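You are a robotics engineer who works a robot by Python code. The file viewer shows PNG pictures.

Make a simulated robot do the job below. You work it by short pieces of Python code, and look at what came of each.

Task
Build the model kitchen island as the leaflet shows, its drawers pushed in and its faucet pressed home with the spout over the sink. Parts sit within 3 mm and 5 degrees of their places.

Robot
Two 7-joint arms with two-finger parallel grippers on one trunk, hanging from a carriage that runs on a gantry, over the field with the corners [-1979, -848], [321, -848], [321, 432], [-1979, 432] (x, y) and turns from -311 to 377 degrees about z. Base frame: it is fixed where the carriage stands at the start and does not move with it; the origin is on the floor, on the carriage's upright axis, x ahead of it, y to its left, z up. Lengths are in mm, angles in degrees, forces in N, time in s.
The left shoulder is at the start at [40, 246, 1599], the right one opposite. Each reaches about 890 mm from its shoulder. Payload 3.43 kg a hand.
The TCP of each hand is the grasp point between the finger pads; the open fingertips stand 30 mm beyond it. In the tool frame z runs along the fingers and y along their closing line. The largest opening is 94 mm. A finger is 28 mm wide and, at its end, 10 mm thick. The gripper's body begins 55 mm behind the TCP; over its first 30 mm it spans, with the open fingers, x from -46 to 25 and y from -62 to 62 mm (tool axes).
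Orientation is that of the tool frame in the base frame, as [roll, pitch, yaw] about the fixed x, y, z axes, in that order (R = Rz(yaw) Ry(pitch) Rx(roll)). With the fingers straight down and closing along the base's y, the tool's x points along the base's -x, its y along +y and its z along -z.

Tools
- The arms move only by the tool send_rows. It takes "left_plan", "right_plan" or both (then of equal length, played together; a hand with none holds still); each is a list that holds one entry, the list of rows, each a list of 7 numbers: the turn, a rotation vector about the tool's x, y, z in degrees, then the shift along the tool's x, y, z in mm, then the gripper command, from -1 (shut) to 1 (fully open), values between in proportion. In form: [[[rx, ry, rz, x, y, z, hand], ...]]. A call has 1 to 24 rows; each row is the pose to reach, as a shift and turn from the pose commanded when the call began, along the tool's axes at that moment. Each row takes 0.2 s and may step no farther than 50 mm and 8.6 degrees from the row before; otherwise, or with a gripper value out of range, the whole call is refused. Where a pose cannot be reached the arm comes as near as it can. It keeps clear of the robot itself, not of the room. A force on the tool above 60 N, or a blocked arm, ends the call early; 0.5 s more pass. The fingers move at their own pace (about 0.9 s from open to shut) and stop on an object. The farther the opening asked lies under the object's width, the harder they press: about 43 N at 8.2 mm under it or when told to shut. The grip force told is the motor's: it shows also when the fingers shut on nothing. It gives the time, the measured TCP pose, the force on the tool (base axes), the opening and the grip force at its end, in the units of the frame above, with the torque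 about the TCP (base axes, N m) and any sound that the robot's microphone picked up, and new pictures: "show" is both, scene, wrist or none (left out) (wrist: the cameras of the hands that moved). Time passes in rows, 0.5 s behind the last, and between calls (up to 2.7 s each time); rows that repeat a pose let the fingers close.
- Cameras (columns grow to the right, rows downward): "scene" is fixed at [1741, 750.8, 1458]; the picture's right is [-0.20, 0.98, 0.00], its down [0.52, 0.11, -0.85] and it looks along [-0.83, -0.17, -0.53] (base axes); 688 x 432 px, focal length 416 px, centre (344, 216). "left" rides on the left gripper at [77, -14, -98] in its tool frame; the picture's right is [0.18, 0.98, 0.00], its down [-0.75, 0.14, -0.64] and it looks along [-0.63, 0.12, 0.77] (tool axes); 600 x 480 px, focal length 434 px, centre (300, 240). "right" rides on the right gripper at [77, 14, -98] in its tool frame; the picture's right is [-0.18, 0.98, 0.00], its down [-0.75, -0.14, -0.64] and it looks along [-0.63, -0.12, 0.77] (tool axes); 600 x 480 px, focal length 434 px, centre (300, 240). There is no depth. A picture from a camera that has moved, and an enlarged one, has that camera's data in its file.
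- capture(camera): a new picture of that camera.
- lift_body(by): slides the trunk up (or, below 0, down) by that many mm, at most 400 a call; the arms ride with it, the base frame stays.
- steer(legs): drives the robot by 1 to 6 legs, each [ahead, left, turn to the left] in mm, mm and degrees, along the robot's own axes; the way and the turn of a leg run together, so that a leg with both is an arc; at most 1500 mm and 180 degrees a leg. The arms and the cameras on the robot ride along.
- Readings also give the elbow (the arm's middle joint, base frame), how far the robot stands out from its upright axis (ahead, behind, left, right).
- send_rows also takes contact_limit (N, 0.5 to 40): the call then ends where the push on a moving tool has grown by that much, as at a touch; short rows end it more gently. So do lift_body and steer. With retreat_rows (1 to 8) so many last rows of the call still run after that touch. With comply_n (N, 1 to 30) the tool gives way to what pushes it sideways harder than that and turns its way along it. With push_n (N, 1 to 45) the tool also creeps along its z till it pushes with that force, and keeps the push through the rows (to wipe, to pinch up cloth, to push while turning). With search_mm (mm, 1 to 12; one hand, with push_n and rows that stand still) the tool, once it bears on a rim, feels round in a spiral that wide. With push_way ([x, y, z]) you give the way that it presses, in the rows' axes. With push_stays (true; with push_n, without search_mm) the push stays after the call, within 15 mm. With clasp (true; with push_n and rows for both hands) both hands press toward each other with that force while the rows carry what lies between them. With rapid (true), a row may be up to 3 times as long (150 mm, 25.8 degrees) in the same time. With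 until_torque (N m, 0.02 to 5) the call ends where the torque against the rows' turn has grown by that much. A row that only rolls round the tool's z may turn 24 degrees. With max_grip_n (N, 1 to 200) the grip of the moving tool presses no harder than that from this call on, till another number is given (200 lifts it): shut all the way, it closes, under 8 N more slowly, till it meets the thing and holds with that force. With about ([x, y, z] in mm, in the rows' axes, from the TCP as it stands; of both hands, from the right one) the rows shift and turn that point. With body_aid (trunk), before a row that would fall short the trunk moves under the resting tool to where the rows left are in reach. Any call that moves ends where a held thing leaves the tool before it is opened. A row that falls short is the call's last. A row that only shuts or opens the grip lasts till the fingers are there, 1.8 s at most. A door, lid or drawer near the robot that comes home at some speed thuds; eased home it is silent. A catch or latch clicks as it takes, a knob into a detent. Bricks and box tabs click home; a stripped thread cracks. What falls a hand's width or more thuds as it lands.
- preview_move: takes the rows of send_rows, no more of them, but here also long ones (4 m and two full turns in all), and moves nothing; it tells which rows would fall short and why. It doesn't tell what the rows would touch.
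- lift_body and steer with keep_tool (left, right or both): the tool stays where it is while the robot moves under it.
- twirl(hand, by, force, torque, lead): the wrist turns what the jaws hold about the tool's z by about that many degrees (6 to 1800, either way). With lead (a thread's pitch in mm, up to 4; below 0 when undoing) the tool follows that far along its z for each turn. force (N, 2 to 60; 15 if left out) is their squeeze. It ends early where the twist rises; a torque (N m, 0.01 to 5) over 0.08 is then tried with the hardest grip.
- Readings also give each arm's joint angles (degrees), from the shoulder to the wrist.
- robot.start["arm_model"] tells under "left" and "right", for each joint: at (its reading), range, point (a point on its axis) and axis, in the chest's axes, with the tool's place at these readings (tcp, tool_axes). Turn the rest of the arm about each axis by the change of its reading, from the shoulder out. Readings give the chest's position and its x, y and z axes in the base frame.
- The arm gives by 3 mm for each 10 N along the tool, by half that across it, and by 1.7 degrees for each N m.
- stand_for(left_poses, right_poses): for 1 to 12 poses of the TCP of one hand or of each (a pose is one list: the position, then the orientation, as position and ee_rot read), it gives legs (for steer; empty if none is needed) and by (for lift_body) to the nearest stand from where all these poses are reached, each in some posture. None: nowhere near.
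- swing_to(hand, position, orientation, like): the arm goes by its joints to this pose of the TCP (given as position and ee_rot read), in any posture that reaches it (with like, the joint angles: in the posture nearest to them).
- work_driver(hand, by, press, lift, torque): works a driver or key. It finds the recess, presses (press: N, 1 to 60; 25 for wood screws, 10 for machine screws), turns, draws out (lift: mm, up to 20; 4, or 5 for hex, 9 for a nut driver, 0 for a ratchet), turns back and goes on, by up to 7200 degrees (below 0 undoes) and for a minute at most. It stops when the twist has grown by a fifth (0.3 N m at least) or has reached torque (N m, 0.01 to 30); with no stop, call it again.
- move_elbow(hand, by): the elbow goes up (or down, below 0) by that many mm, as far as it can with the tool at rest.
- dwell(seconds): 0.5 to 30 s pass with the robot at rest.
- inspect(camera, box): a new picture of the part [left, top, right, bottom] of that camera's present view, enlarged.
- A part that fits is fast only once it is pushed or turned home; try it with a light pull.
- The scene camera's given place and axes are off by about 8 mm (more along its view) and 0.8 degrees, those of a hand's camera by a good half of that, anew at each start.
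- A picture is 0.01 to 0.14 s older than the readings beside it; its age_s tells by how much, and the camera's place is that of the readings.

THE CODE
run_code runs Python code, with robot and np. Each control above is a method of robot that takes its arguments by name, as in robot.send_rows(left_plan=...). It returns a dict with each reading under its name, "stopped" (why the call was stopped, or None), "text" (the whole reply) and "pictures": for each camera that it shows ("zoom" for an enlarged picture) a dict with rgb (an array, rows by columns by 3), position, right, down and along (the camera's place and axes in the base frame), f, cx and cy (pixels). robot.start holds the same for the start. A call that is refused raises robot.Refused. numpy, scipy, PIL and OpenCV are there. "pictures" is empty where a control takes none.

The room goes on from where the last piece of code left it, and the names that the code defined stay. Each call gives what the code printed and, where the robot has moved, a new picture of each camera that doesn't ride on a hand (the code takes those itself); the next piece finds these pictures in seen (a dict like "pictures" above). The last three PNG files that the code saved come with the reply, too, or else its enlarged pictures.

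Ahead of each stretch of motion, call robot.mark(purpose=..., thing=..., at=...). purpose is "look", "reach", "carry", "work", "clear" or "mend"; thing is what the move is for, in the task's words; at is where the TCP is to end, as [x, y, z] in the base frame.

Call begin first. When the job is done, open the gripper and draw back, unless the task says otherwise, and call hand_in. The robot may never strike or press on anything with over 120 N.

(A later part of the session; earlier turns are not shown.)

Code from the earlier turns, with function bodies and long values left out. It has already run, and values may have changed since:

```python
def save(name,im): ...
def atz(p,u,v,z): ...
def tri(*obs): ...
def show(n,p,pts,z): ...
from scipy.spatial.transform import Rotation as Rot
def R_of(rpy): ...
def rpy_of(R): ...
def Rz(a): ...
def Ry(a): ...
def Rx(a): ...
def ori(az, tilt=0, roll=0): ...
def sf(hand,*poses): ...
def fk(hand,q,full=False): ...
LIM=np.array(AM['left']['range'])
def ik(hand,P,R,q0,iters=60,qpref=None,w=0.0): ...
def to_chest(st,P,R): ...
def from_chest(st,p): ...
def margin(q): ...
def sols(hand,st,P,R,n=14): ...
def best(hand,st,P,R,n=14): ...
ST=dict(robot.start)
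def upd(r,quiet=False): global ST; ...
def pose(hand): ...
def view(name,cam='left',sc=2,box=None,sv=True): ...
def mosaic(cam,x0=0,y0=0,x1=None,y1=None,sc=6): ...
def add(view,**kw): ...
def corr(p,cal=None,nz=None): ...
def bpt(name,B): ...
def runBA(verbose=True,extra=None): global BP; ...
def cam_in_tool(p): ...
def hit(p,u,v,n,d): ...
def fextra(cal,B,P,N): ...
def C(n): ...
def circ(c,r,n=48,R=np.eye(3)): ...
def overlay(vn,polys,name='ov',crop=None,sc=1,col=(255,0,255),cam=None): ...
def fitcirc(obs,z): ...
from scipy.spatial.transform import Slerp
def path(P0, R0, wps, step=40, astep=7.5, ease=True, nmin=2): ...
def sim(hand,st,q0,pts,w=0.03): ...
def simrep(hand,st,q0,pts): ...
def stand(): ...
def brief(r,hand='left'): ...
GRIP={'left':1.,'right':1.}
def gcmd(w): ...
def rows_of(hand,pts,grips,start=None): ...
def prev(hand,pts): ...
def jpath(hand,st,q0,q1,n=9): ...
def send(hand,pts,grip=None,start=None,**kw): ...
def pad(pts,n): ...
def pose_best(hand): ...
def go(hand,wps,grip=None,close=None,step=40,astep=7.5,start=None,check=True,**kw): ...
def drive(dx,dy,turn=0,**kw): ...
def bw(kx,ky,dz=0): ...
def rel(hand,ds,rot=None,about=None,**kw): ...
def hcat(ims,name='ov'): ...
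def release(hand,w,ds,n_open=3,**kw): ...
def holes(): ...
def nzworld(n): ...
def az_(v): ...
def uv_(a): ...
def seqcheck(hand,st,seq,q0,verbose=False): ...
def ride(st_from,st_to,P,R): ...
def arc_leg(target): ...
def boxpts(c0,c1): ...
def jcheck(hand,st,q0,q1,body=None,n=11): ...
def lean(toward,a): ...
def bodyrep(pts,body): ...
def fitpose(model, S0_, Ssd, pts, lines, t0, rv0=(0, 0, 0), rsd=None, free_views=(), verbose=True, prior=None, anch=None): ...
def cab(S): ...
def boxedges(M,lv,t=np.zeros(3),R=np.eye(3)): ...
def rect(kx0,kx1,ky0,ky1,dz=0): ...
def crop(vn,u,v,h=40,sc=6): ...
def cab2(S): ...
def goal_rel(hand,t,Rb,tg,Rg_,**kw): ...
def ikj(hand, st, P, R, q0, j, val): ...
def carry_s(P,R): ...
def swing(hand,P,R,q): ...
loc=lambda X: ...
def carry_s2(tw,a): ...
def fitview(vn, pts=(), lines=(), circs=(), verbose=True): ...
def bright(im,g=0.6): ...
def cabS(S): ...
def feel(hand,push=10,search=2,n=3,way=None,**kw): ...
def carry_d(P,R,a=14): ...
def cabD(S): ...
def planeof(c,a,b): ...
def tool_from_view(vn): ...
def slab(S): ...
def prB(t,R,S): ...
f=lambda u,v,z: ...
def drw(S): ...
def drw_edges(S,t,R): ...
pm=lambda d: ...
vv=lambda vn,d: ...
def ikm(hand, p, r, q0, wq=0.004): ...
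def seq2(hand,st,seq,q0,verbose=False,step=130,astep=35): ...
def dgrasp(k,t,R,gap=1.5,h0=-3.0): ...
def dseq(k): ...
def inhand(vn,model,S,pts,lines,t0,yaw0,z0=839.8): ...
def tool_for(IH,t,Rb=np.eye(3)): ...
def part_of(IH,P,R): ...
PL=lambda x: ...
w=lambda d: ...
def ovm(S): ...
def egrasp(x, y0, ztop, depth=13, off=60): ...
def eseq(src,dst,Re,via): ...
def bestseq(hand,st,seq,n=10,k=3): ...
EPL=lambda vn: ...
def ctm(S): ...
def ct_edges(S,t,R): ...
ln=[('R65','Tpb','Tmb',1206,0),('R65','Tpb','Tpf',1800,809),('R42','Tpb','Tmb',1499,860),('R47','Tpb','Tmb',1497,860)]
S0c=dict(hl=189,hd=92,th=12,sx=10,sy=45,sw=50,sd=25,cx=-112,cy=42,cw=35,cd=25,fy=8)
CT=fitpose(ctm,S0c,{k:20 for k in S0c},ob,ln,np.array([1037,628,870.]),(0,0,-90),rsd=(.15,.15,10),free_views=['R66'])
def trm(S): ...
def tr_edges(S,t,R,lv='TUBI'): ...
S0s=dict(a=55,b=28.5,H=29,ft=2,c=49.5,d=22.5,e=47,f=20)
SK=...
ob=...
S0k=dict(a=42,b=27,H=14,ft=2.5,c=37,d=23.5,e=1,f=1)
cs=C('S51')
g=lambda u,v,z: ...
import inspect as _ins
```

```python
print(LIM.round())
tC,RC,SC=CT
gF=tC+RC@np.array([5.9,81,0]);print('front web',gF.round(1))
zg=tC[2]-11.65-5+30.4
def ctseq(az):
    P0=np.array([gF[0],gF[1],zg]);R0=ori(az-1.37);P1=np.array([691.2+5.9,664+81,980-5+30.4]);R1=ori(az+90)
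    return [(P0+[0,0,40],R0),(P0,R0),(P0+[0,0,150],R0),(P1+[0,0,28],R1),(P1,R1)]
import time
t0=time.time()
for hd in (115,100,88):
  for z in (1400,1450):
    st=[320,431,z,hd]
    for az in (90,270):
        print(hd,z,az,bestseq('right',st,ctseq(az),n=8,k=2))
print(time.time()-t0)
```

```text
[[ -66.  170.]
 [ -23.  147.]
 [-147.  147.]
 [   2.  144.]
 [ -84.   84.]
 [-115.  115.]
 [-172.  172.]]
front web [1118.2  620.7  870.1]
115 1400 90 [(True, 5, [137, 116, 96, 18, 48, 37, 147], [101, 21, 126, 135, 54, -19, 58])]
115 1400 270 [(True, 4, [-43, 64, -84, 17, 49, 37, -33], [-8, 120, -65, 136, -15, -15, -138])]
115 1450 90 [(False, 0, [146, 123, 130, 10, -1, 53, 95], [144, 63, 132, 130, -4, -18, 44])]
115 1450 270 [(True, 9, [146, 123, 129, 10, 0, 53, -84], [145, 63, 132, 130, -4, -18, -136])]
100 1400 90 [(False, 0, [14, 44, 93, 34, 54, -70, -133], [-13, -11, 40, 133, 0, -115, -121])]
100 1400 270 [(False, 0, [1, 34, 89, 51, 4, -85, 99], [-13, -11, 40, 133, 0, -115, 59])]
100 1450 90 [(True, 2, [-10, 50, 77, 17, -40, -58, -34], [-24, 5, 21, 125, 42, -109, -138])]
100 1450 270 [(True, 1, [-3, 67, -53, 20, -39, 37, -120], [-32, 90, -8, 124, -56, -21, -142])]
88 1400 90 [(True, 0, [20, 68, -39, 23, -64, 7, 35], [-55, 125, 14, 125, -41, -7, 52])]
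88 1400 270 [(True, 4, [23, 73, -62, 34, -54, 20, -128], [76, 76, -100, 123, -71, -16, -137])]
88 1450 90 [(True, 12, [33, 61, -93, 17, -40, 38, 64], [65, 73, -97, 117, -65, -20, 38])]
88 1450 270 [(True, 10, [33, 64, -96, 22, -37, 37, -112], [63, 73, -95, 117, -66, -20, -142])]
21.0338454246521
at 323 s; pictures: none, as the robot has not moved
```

```python
def seq3(hand,seq,q0,verbose=False,step=110,astep=30):
    # seq: list of (st,P,R); stand interpolated too
    s0,P,R=seq[0];s0=np.array(s0,float);q,e=ikm(hand,*to_chest(list(s0),P,R),np.array(q0,float));mm=margin(q);me=e;ez=2000
    for s1,P2,R2 in seq[1:]:
        s1=np.array(s1,float);ang=np.degrees(Rot.from_matrix(R.T@R2).magnitude())
        n=int(max(1,np.ceil(max(np.linalg.norm(P2-P)/step,ang/astep,abs(s1[2]-s0[2])/step,abs(s1[3]-s0[3])/15))))
        sl=Slerp([0,1],Rot.from_matrix([R,R2]))
        for k in range(1,n+1):
            f=k/n;st=list(s0+(s1-s0)*f)
            q,e=ikm(hand,*to_chest(st,P+(P2-P)*f,sl(f).as_matrix()),q);el=from_chest(st,fk(hand,q,True)[2][3]);mm=min(mm,margin(q));me=max(me,e);ez=min(ez,el[2])
        s0,P,R=s1,P2,R2
        if verbose: print('   ',np.round(s1).astype(int).tolist(),np.round(P2),q.round().astype(int),round(margin(q)),round(e,1),el.round())
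    return round(float(me),1),round(mm),round(ez),q.round().astype(int).tolist()
Pn,Rn=pose('right');qn=ST['right_joint angles'];sn=stand()
for hd in (115.2,100,90):
  for zl in (1380,):
    for az in (270,):
        s=ctseq(az);lo=[320,431,zl,hd];hi=[320,431,zl+160,hd];top=[320,431,1580,hd]
        seq=[(sn,Pn,Rn),(sn,Pn+[0,0,60],Rn),(top,s[0][0]+[-60,0,180],s[0][1]),(lo,s[0][0],s[0][1]),(lo,*s[1]),(hi,s[1][0]+[0,0,160],s[1][1]),(hi,*s[3]),(hi,*s[4])]
        print(hd,zl,az,seq3('right',seq,qn,True))
```

```text
[317, 428, 1580, 115] [ 506.  636. 1055.] [-51  19   5 130 -54 -71 -90] 14 0.0 [ 725.  409. 1357.]
    [320, 431, 1580, 115] [1058.  621. 1104.] [ -61   38   69   54  -74  -16 -150] 5 0.0 [ 826.  477. 1450.]
    [320, 431, 1380, 115] [1118.  621.  924.] [ -66   56   47   29  -67   13 -151] 0 0.0 [ 854.  564. 1291.]
    [320, 431, 1380, 115] [1118.  621.  884.] [ -56   60   19   22  -56   29 -142] 10 0.0 [ 846.  594. 1267.]
    [320, 431, 1540, 115] [1118.  621. 1044.] [ -56   60   19   22  -56   29 -142] 10 0.0 [ 846.  594. 1427.]
    [320, 431, 1540, 115] [ 697.  745. 1033.] [ -64   49   29  118  -61  -33 -168] 2 0.0 [ 841.  524. 1422.]
    [320, 431, 1540, 115] [ 697.  745. 1005.] [ -63   54   21  114  -51  -32 -168] 3 0.0 [ 847.  551. 1430.]
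115.2 1380 270 (0.0, 0, 1267, [-63, 54, 21, 114, -51, -32, -168])
    [317, 428, 1580, 115] [ 506.  636. 1055.] [-51  19   5 130 -54 -71 -90] 14 0.0 [ 725.  409. 1357.]
    [320, 431, 1580, 100] [1058.  621. 1104.] [ -51   53   52   62  -75  -18 -139] 9 0.0 [ 858.  433. 1447.]
    [320, 431, 1380, 100] [1118.  621.  924.] [ -51   66   40   42  -71   -1 -144] 13 0.0 [ 882.  493. 1286.]
    [320, 431, 1380, 100] [1118.  621.  884.] [ -42   70   15   37  -61   12 -138] 23 0.0 [ 881.  520. 1280.]
    [320, 431, 1540, 100] [1118.  621. 1044.] [ -42   70   15   37  -60   13 -138] 24 0.0 [ 881.  520. 1441.]
    [320, 431, 1540, 100] [ 697.  745. 1033.] [ -20   74  -18  114  -59  -29 -154] 18 0.0 [ 876.  562. 1435.]
    [320, 431, 1540, 100] [ 697.  745. 1005.] [ -10   75  -33  110  -52  -28 -156] 16 0.0 [ 871.  576. 1431.]
100 1380 270 (0.0, 5, 1280, [-10, 75, -33, 110, -52, -28, -156])
    [317, 428, 1580, 115] [ 506.  636. 1055.] [-51  19   5 130 -54 -71 -90] 14 0.0 [ 725.  409. 1357.]
    [320, 431, 1580, 90] [1058.  621. 1104.] [ -40   68   27   64  -69   -8 -128] 15 0.0 [ 886.  420. 1476.]
    [320, 431, 1380, 90] [1118.  621.  924.] [ -22   84  -15   51  -56   18 -122] 28 0.0 [ 902.  483. 1329.]
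    [320, 431, 1380, 90] [1118.  621.  884.] [   4   78  -40   41  -56   17 -128] 28 0.0 [ 893.  501. 1291.]
    [320, 431, 1540, 90] [1118.  621. 1044.] [  11   80  -55   44  -50   22 -121] 34 0.0 [ 896.  504. 1463.]
    [320, 431, 1540, 90] [ 697.  745. 1033.] [  44   71  -83  110  -58  -25 -149] 23 0.0 [ 876.  571. 1442.]
    [320, 431, 1540, 90] [ 697.  745. 1005.] [  53   68  -98  106  -51  -23 -150] 22 0.0 [ 870.  591. 1444.]
90 1380 270 (0.0, 6, 1291, [53, 68, -98, 106, -51, -23, -150])
at 323 s; pictures: none, as the robot has not moved
```

```python
P,R=pose('right')
robot.mark(purpose='clear',thing='end panel',at=[float(P[0]),float(P[1]),float(P[2]+65)])
r=release('right',26,[[0,0,65]])
v=view('s_b','scene',6,[330,110,470,270])
v=view('r_b','right',2)
```

```text
stop None t 324.8 right [505.9, 633.6, 1058.0] [179.6, 0.3, 89.9] F [0.7, 0.0, 0.5] T [-0.01, 0.01, -0.03] w 26.5 0.0 q [-56, 2, 9, 132, -33, -74, -127] el [650.5, 336.5, 1367.7] st [317.3, 427.6, 1578.9, 115.2]
  >> ["right joints allow a turn about the tool's z of: [90.0, -130.0]"]
at 325 s; pictures: scene, s_b.png, r_b.png
```

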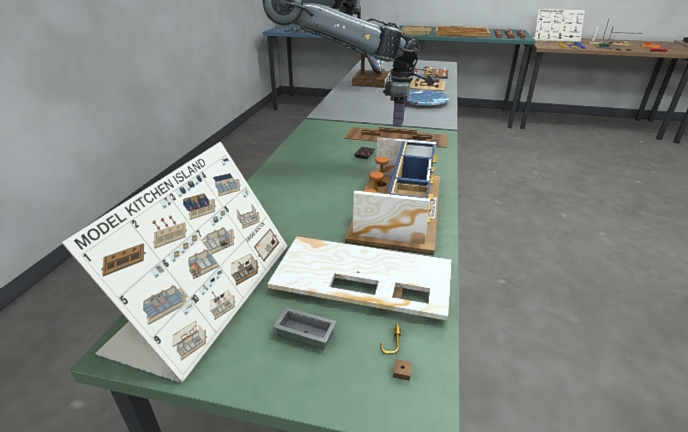

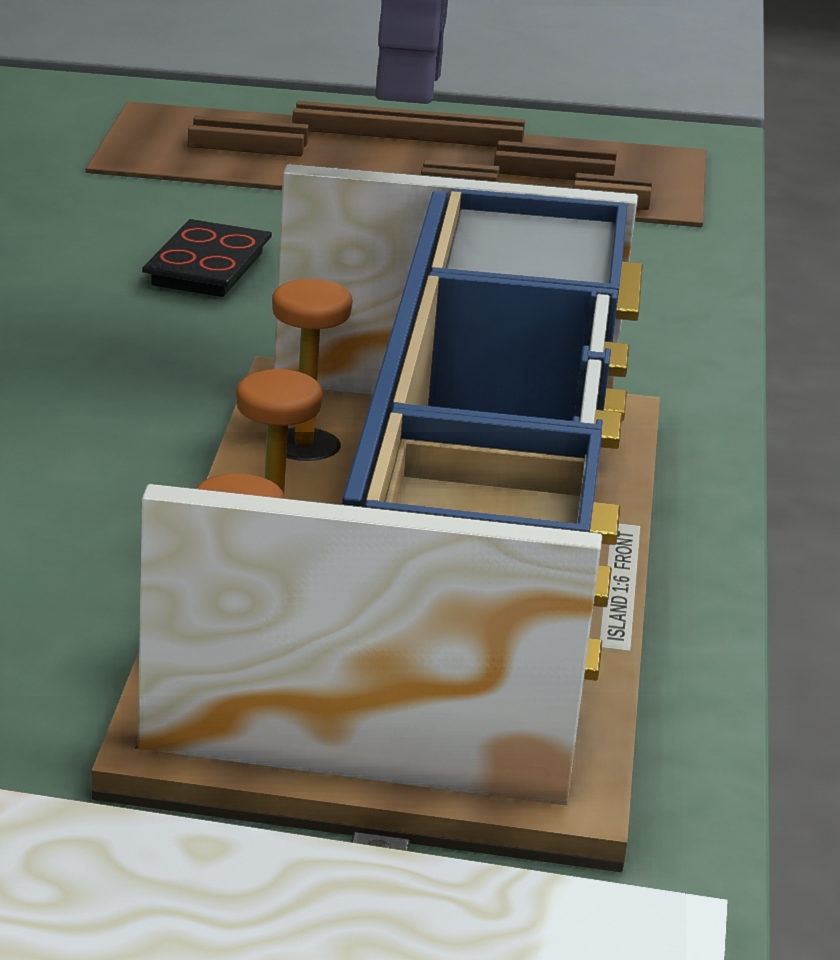

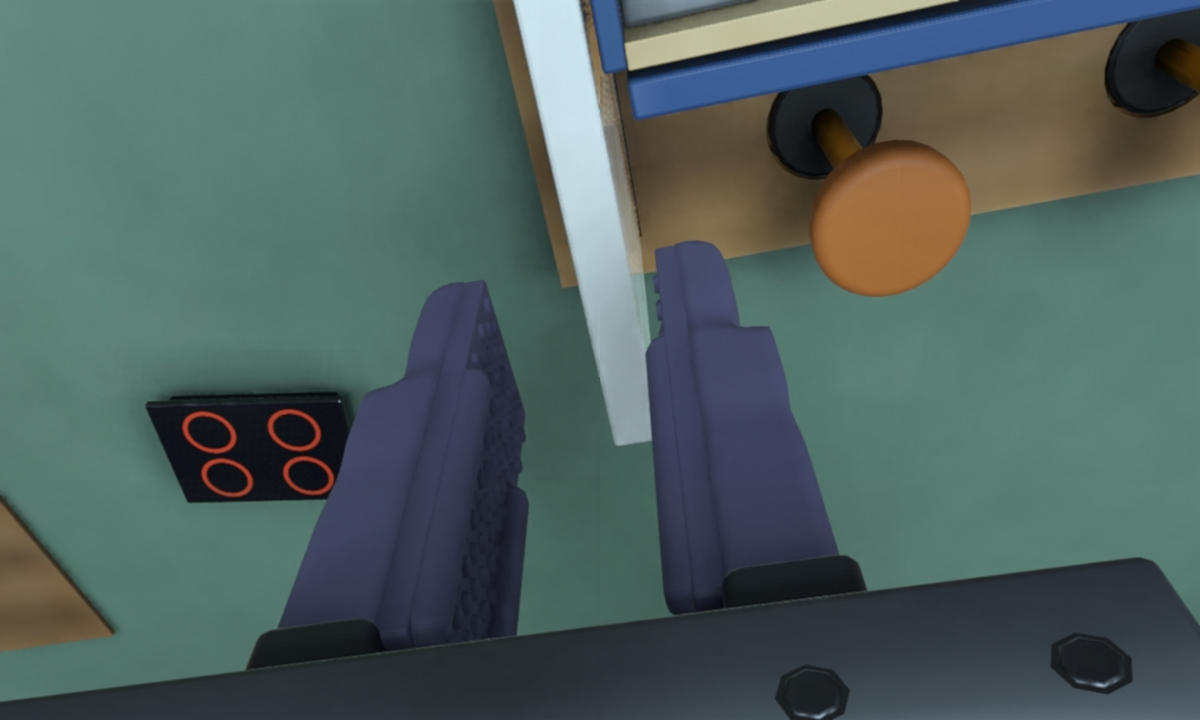

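```python
def boxedges(lo,hi):
    x0,y0,z0=lo;x1,y1,z1=hi
    return [np.array([[x0,y0,z1],[x1,y0,z1],[x1,y1,z1],[x0,y1,z1],[x0,y0,z1]])]+[np.array([[x,y,z0],[x,y,z1]]) for x in (x0,x1) for y in (y0,y1)]
E=boxedges((502.3,572.2,856),(514.1,755.7,979.8))+boxedges((868.5,572.2,856),(880.3,755.7,979.8))+boxedges((482,557,840),(901,781.5,856))
overlay('s_b',E,'o1',sc=1);overlay('r_b',E,'o2',sc=1)
P,R=pose('right');sn=stand();q=ST['right_joint angles']
st1=[320,431,1579,92]
p,r_=to_chest(sn,P,R);P1=from_chest(st1,p);R1=Rz(92-sn[3])@R;print(P1,rpy_of(R1))
Ph=np.array([gF[0],gF[1],zg+42+190]);Rh=ori(268.63)
pts=path(P1,R1,[(Ph,Rh)],step=44,astep=7.6)
simrep('right',st1,q,pts)
for m,qq,el in sols('right',st1,Ph,Rh,12)[:6]: print(round(m),qq.round().astype(int),el.round())
```

```text
[ 574.42723474  546.20738788 1058.1       ] [179.6          0.3         66.73669072]
  n 14 maxerr 46.6 minmargin 0 minelbow 1245 [  -7   54   61   35  -78  -60 -172] [ 856.  485. 1403.]
47 [  -3   91  -55   57  -37   28 -106] [ 903.  508. 1558.]
17 [ 66  56 130  44  67   5 -12] [ 854.  636. 1492.]
16 [ 67  57 131  44  66   7 -14] [ 855.  636. 1496.]
13 [ 24  41  70  41  71 -79  38] [ 807.  593. 1369.]
7 [-59 102 -26  62  -5  35 -79] [ 896.  555. 1585.]
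2 [ 165  116 -145   35  -77  -28 -156] [ 877.  481. 1444.]
at 325 s; pictures: o1.png, o2.png
```

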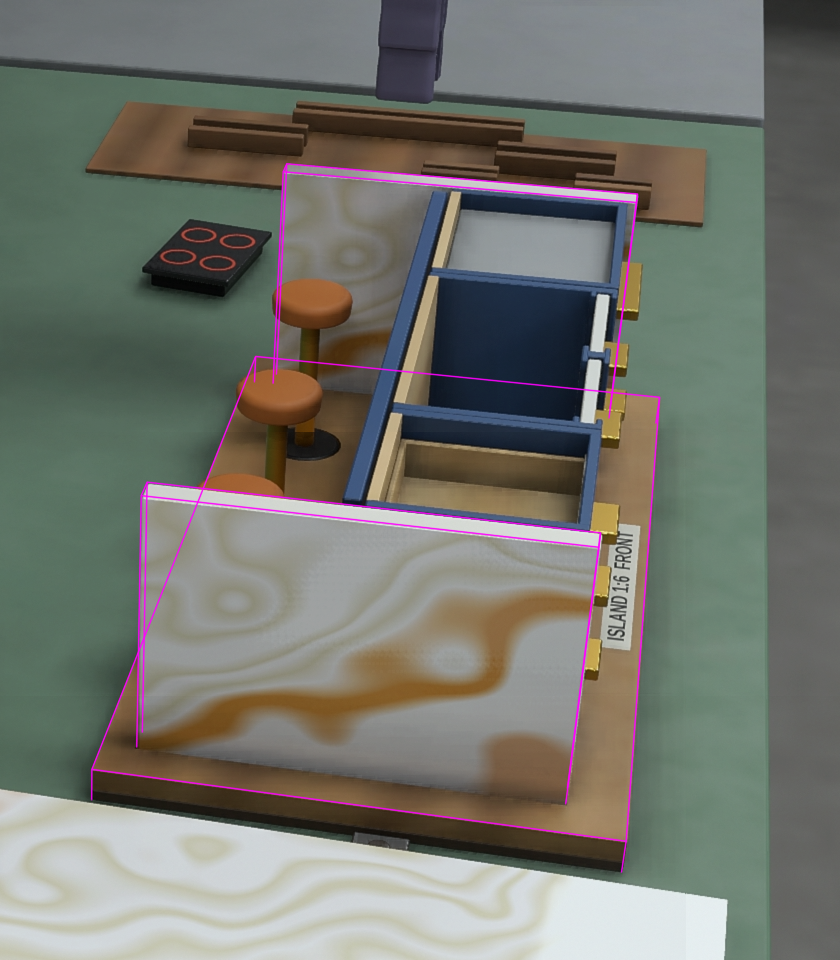

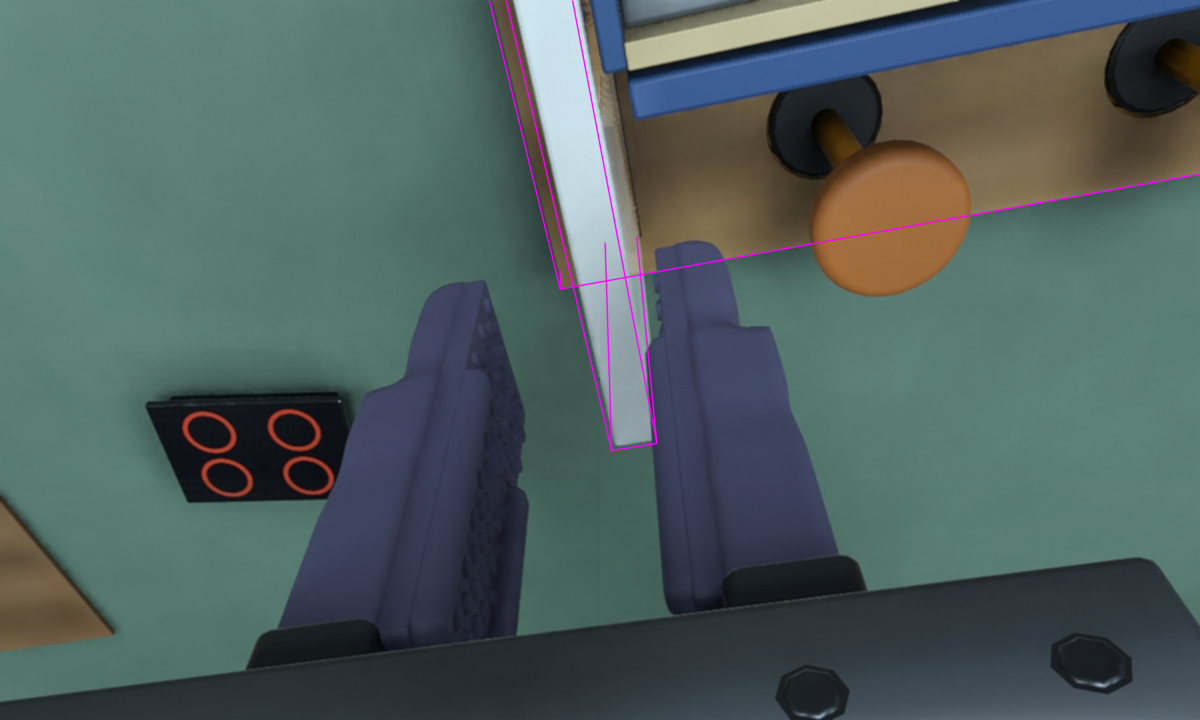

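```python
def jpath(hand,st,q0,q1,n=11):
    for f in np.linspace(0,1,n):
        qq=np.array(q0)*(1-f)+np.array(q1)*f;a,b,J=fk(hand,qq,True)
        Pw=from_chest(st,a);Rw=Rz(st[3])@b
        print('  ',Pw.round(),'tip',(Pw+30*Rw[:,2]).round(),'z',Rw[:,2].round(2),'el',from_chest(st,J[3]).round())
q1,e=ikm('right',*to_chest(st1,Ph,Rh),np.array([0,88,-55,57,-37,28,-106.]));print(q1.round(),e)
jpath('right',st1,q,q1)
s=ctseq(270);lo=[320,431,1389,92];hi=[320,431,1549,92]
qq=simrep('right',lo,q1,path(Ph-[0,0,190],Rh,[s[1]]))
qq=simrep('right',hi,qq,path(s[1][0]+[0,0,160],Rh,[s[3],s[4]]))
```

```text
[  -1.   91.  -56.   57.  -37.   28. -106.] 2.9914437003221128e-05
Traceback (most recent call last):
  File "code199", line 7, in <module>
    jpath('right',st1,q,q1)
    ~~~~~^^^^^^^^^^^^^^^^^^
  File "code199", line 3, in jpath
    qq=np.array(q0)*(1-f)+np.array(q1)*f;a,b,J=fk(hand,qq,True)
                                         ^^^^^
ValueError: too many values to unpack (expected 3)
at 325 s; pictures: none, as the robot has not moved
```

```python
def jpath(hand,st,q0,q1,n=11):
    for f in np.linspace(0,1,n):
        qq=np.array(q0)*(1-f)+np.array(q1)*f;a,b,J=fk(hand,qq,True)[:3]
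        Pw=from_chest(st,a);Rw=Rz(st[3])@b
        print('  ',Pw.round(),'tip',(Pw+30*Rw[:,2]).round(),'z',Rw[:,2].round(2),'el',from_chest(st,J[3]).round())
jpath('right',st1,q,q1)
s=ctseq(270);lo=[320,431,1389,92];hi=[320,431,1549,92]
qq=simrep('right',lo,q1,path(Ph-[0,0,190],Rh,[s[1]]))
qq=simrep('right',hi,qq,path(s[1][0]+[0,0,160],Rh,[s[3],s[4]]))
```

```text
[ 576.  546. 1057.] tip [ 576.  546. 1027.] z [ 0.01 -0.01 -1.  ] el [ 590.  216. 1366.]
   [ 547.  578. 1022.] tip [544. 580. 992.] z [-0.1   0.08 -0.99] el [ 638.  244. 1345.]
   [531. 594. 990.] tip [525. 598. 961.] z [-0.2   0.12 -0.97] el [ 684.  278. 1332.]
   [534. 600. 959.] tip [526. 603. 930.] z [-0.27  0.12 -0.96] el [ 728.  317. 1329.]
   [562. 600. 931.] tip [553. 602. 903.] z [-0.31  0.08 -0.95] el [ 768.  357. 1335.]
   [617. 599. 910.] tip [607. 601. 881.] z [-0.31  0.04 -0.95] el [ 804.  396. 1352.]
   [695. 602. 902.] tip [687. 602. 873.] z [-0.29  0.   -0.96] el [ 836.  432. 1379.]
   [794. 609. 914.] tip [787. 608. 885.] z [-0.24 -0.03 -0.97] el [ 862.  464. 1415.]
   [903. 618. 953.] tip [898. 617. 923.] z [-0.17 -0.04 -0.98] el [ 882.  487. 1458.]
   [1015.  624. 1020.] tip [1012.  623.  990.] z [-0.09 -0.03 -1.  ] el [ 896.  503. 1506.]
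   [1118.  621. 1116.] tip [1118.  621. 1086.] z [-0. -0. -1.] el [ 903.  508. 1558.]
  n 3 maxerr 0.0 minmargin 40 minelbow 1314 [   4   81  -55   45  -44   26 -116] [ 895.  514. 1314.]
  n 17 maxerr 0.3 minmargin 12 minelbow 1394 [  10   65  -46  104  -61  -31 -160] [ 862.  540. 1394.]
at 325 s; pictures: none, as the robot has not moved
```

```python
robot.mark(purpose='reach',thing='countertop',at=[float(gF[0]),float(gF[1]),float(zg)])
leg=arc_leg([320,431,92]);print(leg)
r=brief(robot.steer(legs=[leg]),'right')
P,R=pose('right');print(ST['left_position'])
pts=path(P,R,[(Ph,Rh)],step=44,astep=7.6)
prev('right',pts)
```

```text
[2.68915547890826, -3.446344455312832, -23.163309284260535]
stop None t 326.5 right [574.1, 544.5, 1058.9] [179.6, 0.4, 66.7] F [0.7, 0.5, -0.4] T [-0.01, -0.02, -0.01] w 26.5 0.1 q [-56, 2, 9, 132, -33, -74, -126] el [591.0, 213.6, 1364.7] st [318.2, 428.3, 1579.2, 91.8]
[-375.5, 579.2, 1231.2]
  preview: every row is in reach
at 327 s; pictures: scene
```

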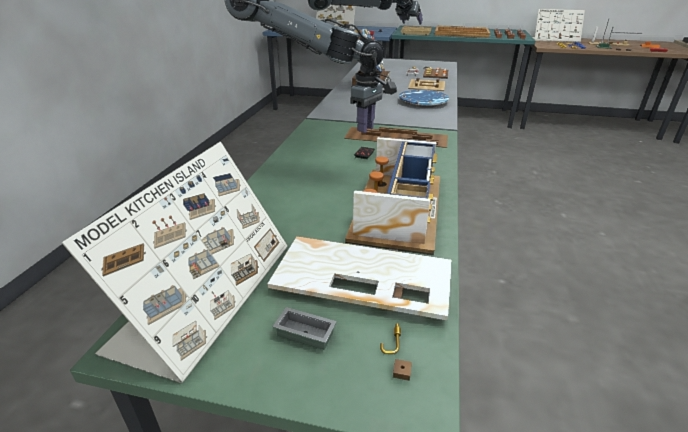

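```python
print(gcmd(40),GRIP['right'])
r=send('right',pts,list(np.linspace(GRIP['right'],gcmd(40),len(pts))),start=(P,R))
P,R=pose('right');q=ST['right_joint angles'];sn=stand()
lo=[sn[0],sn[1],sn[2]-190,sn[3]];hi=[sn[0],sn[1],sn[2]-30,sn[3]]
qq=simrep('right',lo,q,path(P-[0,0,190],R,[s[1]]))
qq=simrep('right',hi,qq,path(s[1][0]+[0,0,160],Rh,[s[3],s[4]]))
v=view('c0','right',3)
```

```text
-0.14893617021276595 -0.44680851063829785
stop None t 332.7 right [1118.8, 618.5, 1115.3] [179.8, 0.1, 88.3] F [0.4, -0.7, -0.4] T [0.0, -0.02, 0.01] w 40.1 0.0 q [-56, 100, -22, 61, -14, 34, -85] el [898.6, 541.7, 1576.1] st [318.1, 428.4, 1578.8, 91.8]
  >> ["right joints allow a turn about the tool's z of: [360.0, -100.0]"]
  n 3 maxerr 37.7 minmargin 0 minelbow 1360 [ -66   89    7   57  -38   29 -107] [ 901.  499. 1360.]
  n 17 maxerr 98.9 minmargin 0 minelbow 1521 [ -66  145  -10  112   -6   -5 -122] [ 755.  744. 1632.]
at 333 s; pictures: scene, c0.png
```

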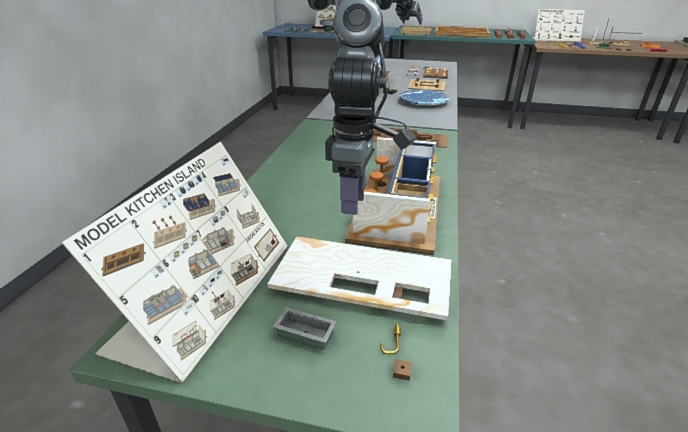

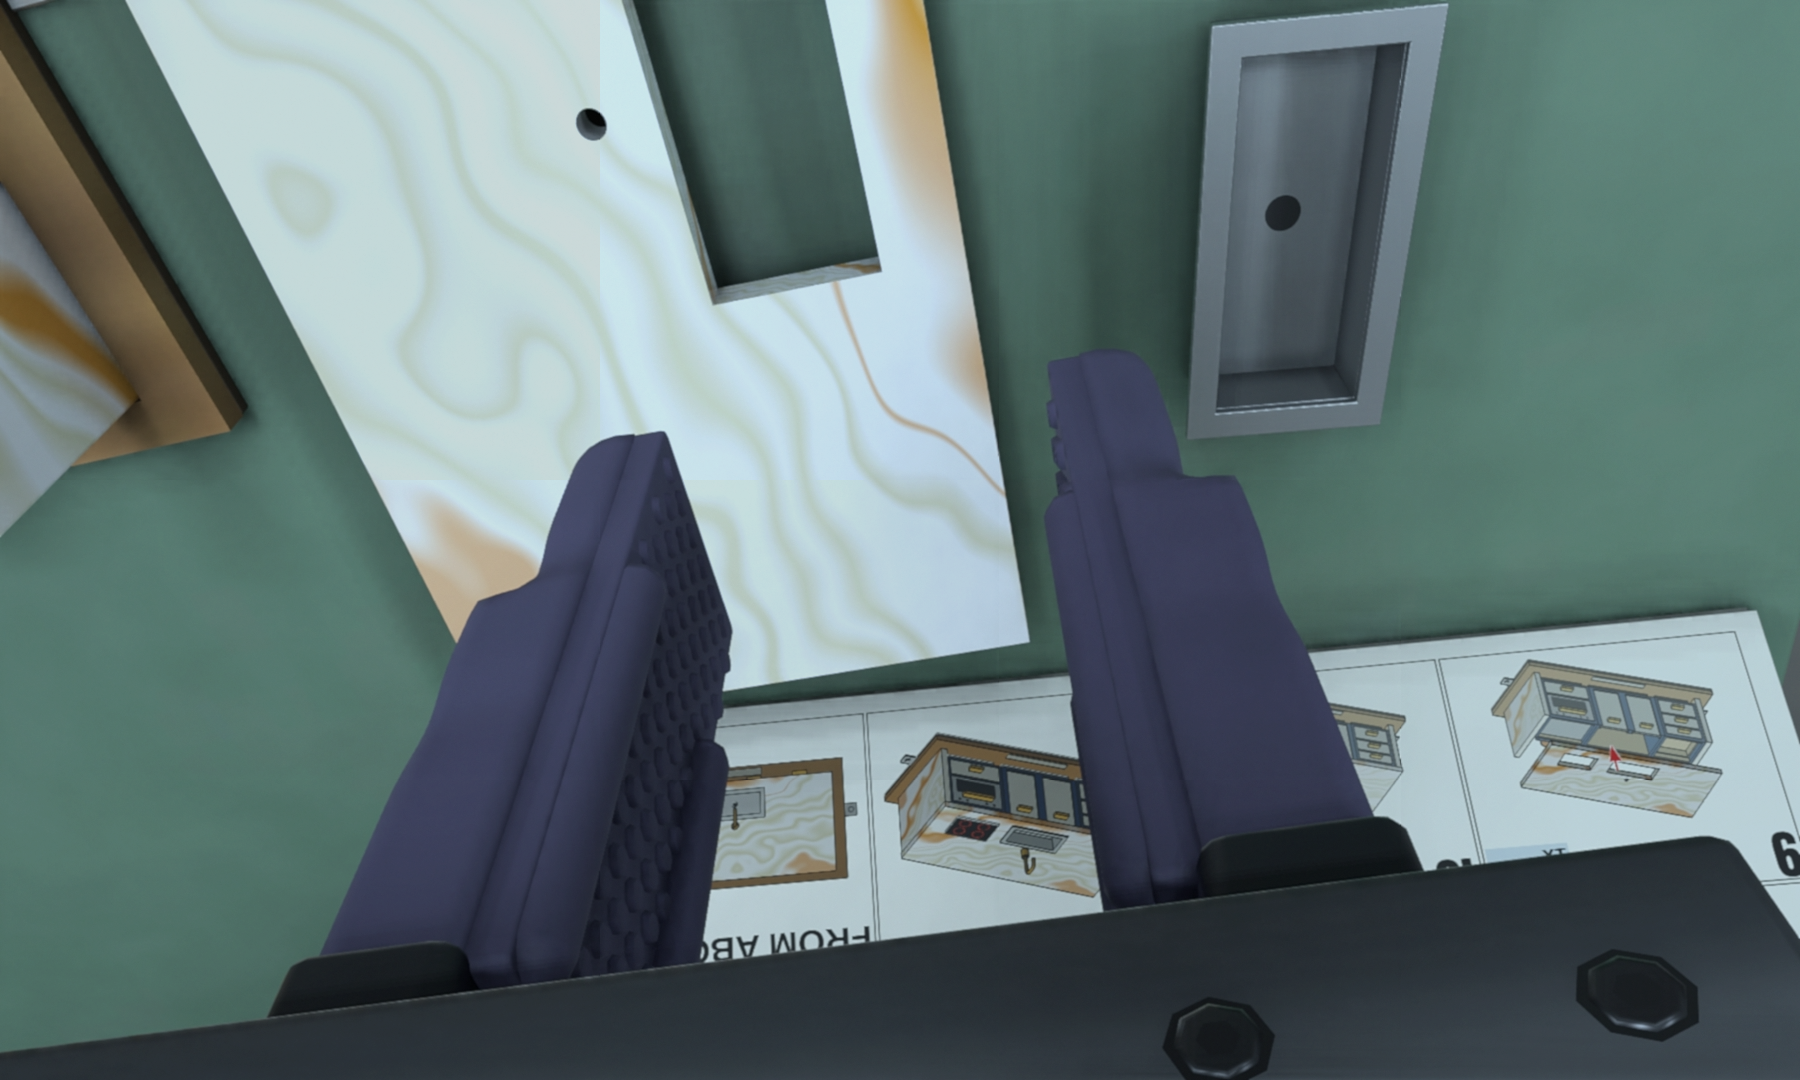

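```python
a=view('lf1','right',6,[230,230,380,330],sv=False);b=view('lf2','right',6,[440,200,590,300],sv=False)
save('lf.png',np.vstack([a['rgb'][::-1,::-1],b['rgb'][::-1,::-1]]))
overlay('c0',ct_edges(SC,tC,RC)+tr_edges(SK[2],SK[0],SK[1]),'o1')
P,R=pose('right')
pts=path(P,R,[(P-[0,0,42],Rh)]);prev('right',pts)
pts=[(P-[0,0,42],Rh)]+path(P-[0,0,42],Rh,[(s[3][0]+[0,0,30],s[3][1]),(s[4][0]+[0,0,30],s[4][1])],step=44,astep=7.6);print(len(pts));prev('right',pts)
```

```text
preview: every row is in reach
17
  preview: every row is in reach
at 333 s; pictures: scene, lf.png, o1.png
```

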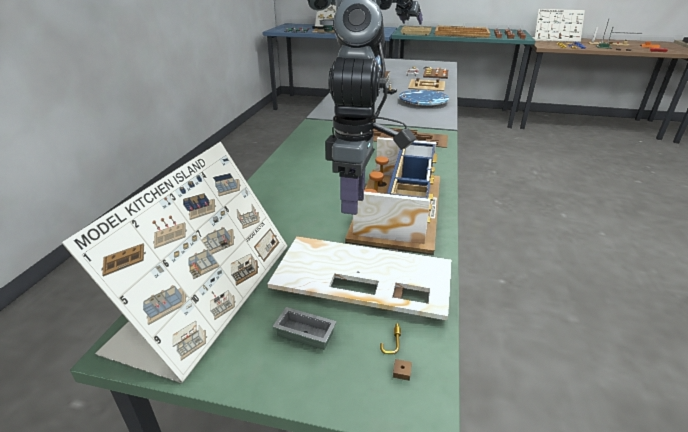

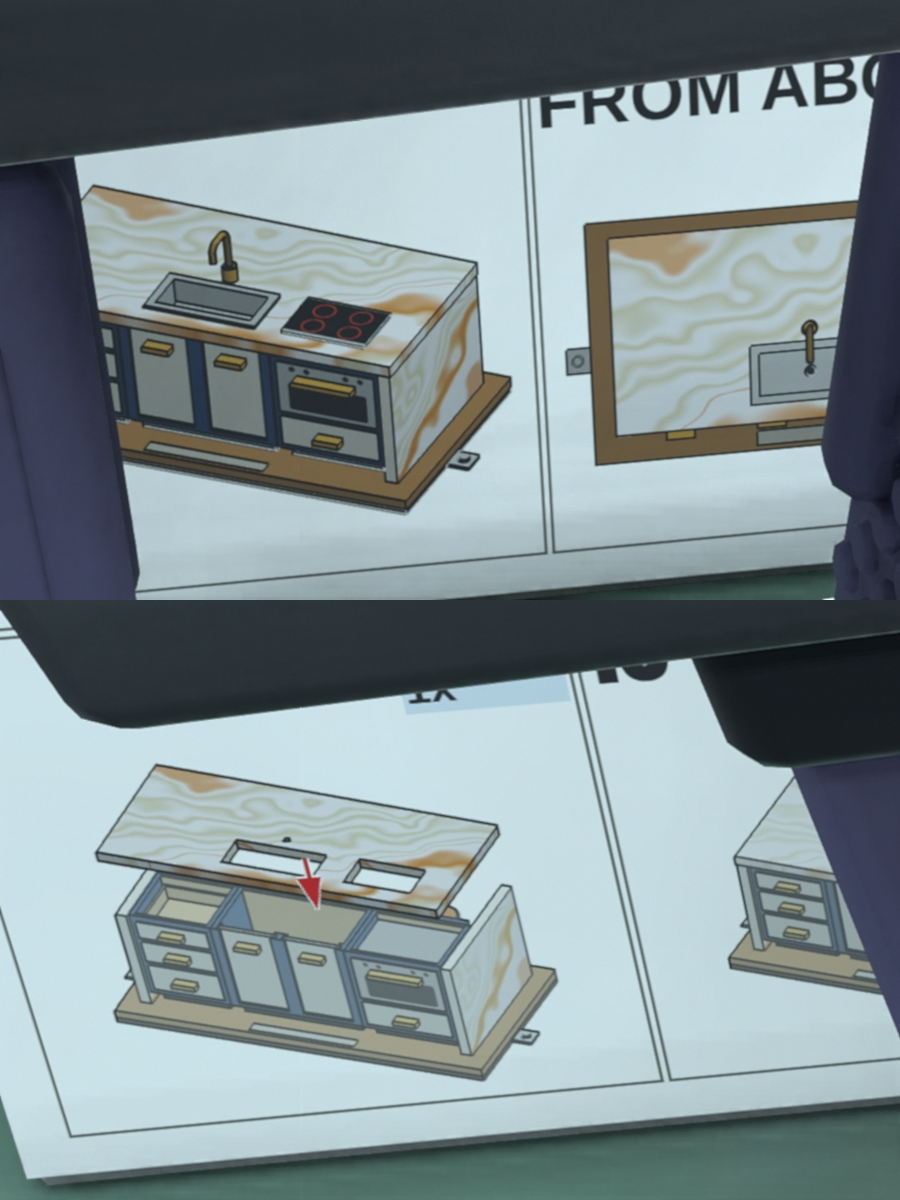

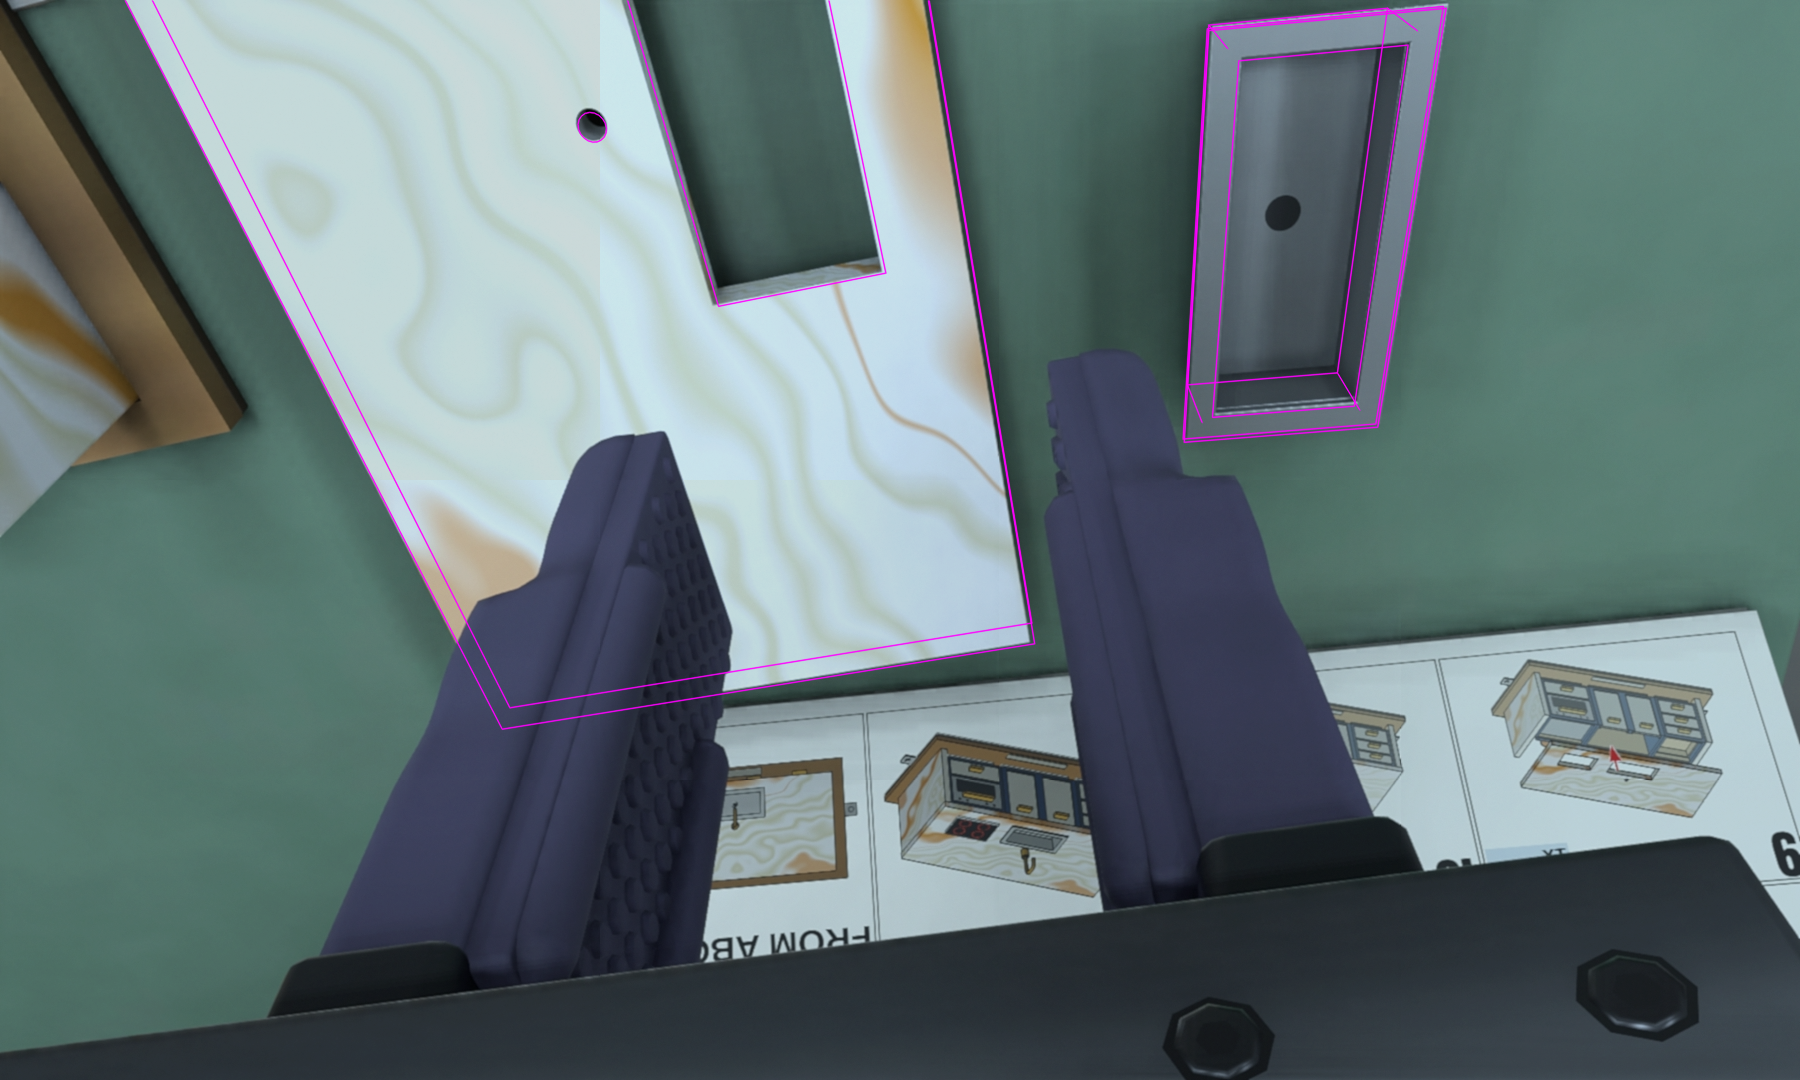

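```python
r=brief(robot.lift_body(by=-192),'right');print(ST['left_position'])
v=view('c1','right',3)
overlay('c1',ct_edges(SC,tC,RC),'c1')
```

```text
stop None t 335.6 right [1119.6, 620.1, 923.3] [179.8, 0.1, 88.3] F [0.1, -0.4, 1.1] T [-0.02, -0.01, 0.02] w 40.1 0.2 q [-56, 100, -22, 61, -14, 34, -85] el [898.5, 537.7, 1390.2] st [318.6, 429.8, 1388.6, 91.8]
[-375.2, 580.3, 1039.5]
at 336 s; pictures: scene, c1.png
```

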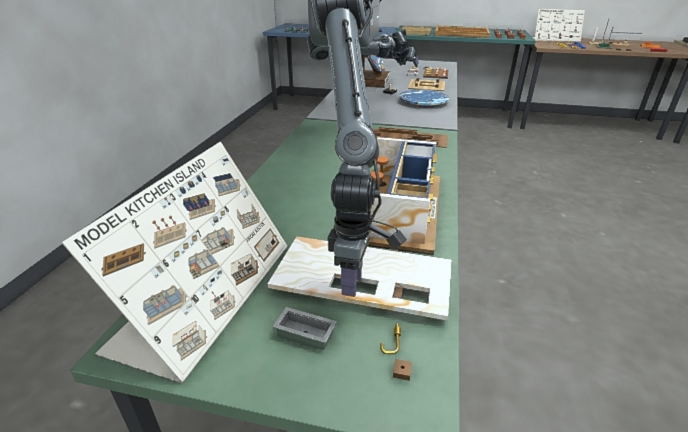

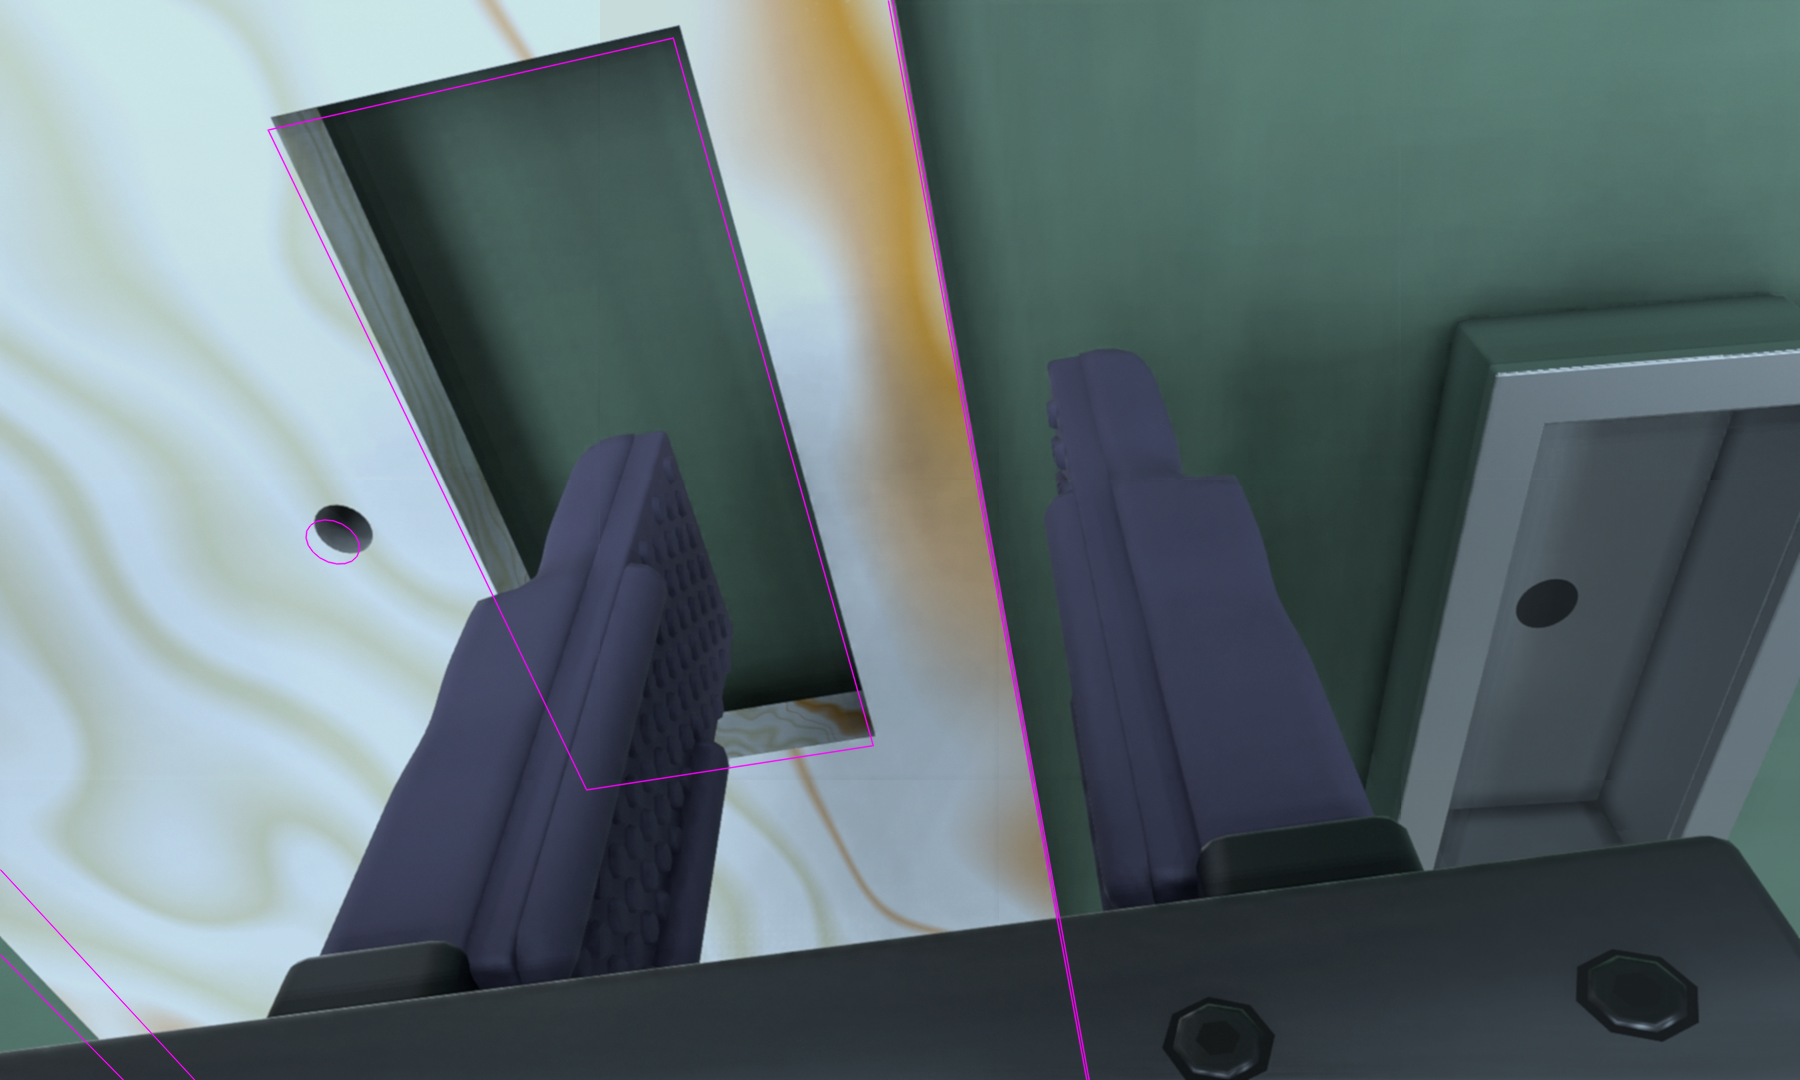

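```python
pts_=vv('c1',dict(Smb=(271,118),Smf=(680,26),Spf=(875,736),F=(343.5,528.5)))+vv('c0',dict(Spb=(714,304),Spf=(882,271),F=(591,124),Tpf=(1029,642),spb=(719,289)))
ln=[('c1','spb','spf',722,712),('c1','spb','spf',861,690),('c1','smb','spb',318,108),('c1','smb','spb',529,577),('c1','Smb','Spb',497,592),('c1','Tmf','Tpf',1058,917),('c1','Tmf','Tpf',896,0),('c1','Tmb','Tpb',100,1040),
    ('c0','Tpb','Tpf',725,690),('c0','Tmb','Tpb',125,0),('c0','Tmb','Tpb',457,640),('c0','Tmf','Tpf',924,0),('c0','Smb','Spb',622,0),('c0','Smf','Spf',826,0)]
tC2,RC2,SC2=fitpose(ctm,SC,dict(hl=1,hd=1,th=.4,sx=1,sy=1,sw=.5,sd=.5,fy=1),pts_,ln,tC,(0,0,-91.37),rsd=(.15,.15,1),free_views=('c0','c1'),prior=lambda t,R,S:[(t[2]-870.1)/.5])
overlay('c1',ct_edges(SC2,tC2,RC2),'c1')
tv,Rv=tool_from_view('c1');print(tv.round(1),rpy_of(Rv).round(2),pose_best('right')[0].round(1))
```

```text
rms 0.6 []
t [1037.88  629.66  869.78] +- [0.62 0.99 0.48] rv [ 8.000e-02  5.000e-02 -9.155e+01] +- [0.13 0.14 0.08] {'hl': 189.64, 'hd': 91.9, 'th': 11.8, 'sx': 9.82, 'sy': 45.76, 'sw': 50.19, 'sd': 23.36, 'fy': 5.89} {'c0': [0.57, -0.31, -0.04, 0.01, 0.02, 0.03], 'c1': [-0.56, 0.67, -0.31, -0.02, -0.01, -0.02]}
[1118.3  619.6  922.8] [ 1.797e+02 -1.200e-01  8.823e+01] [1119.3  619.9  922.7]
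at 336 s; pictures: c1.png
```

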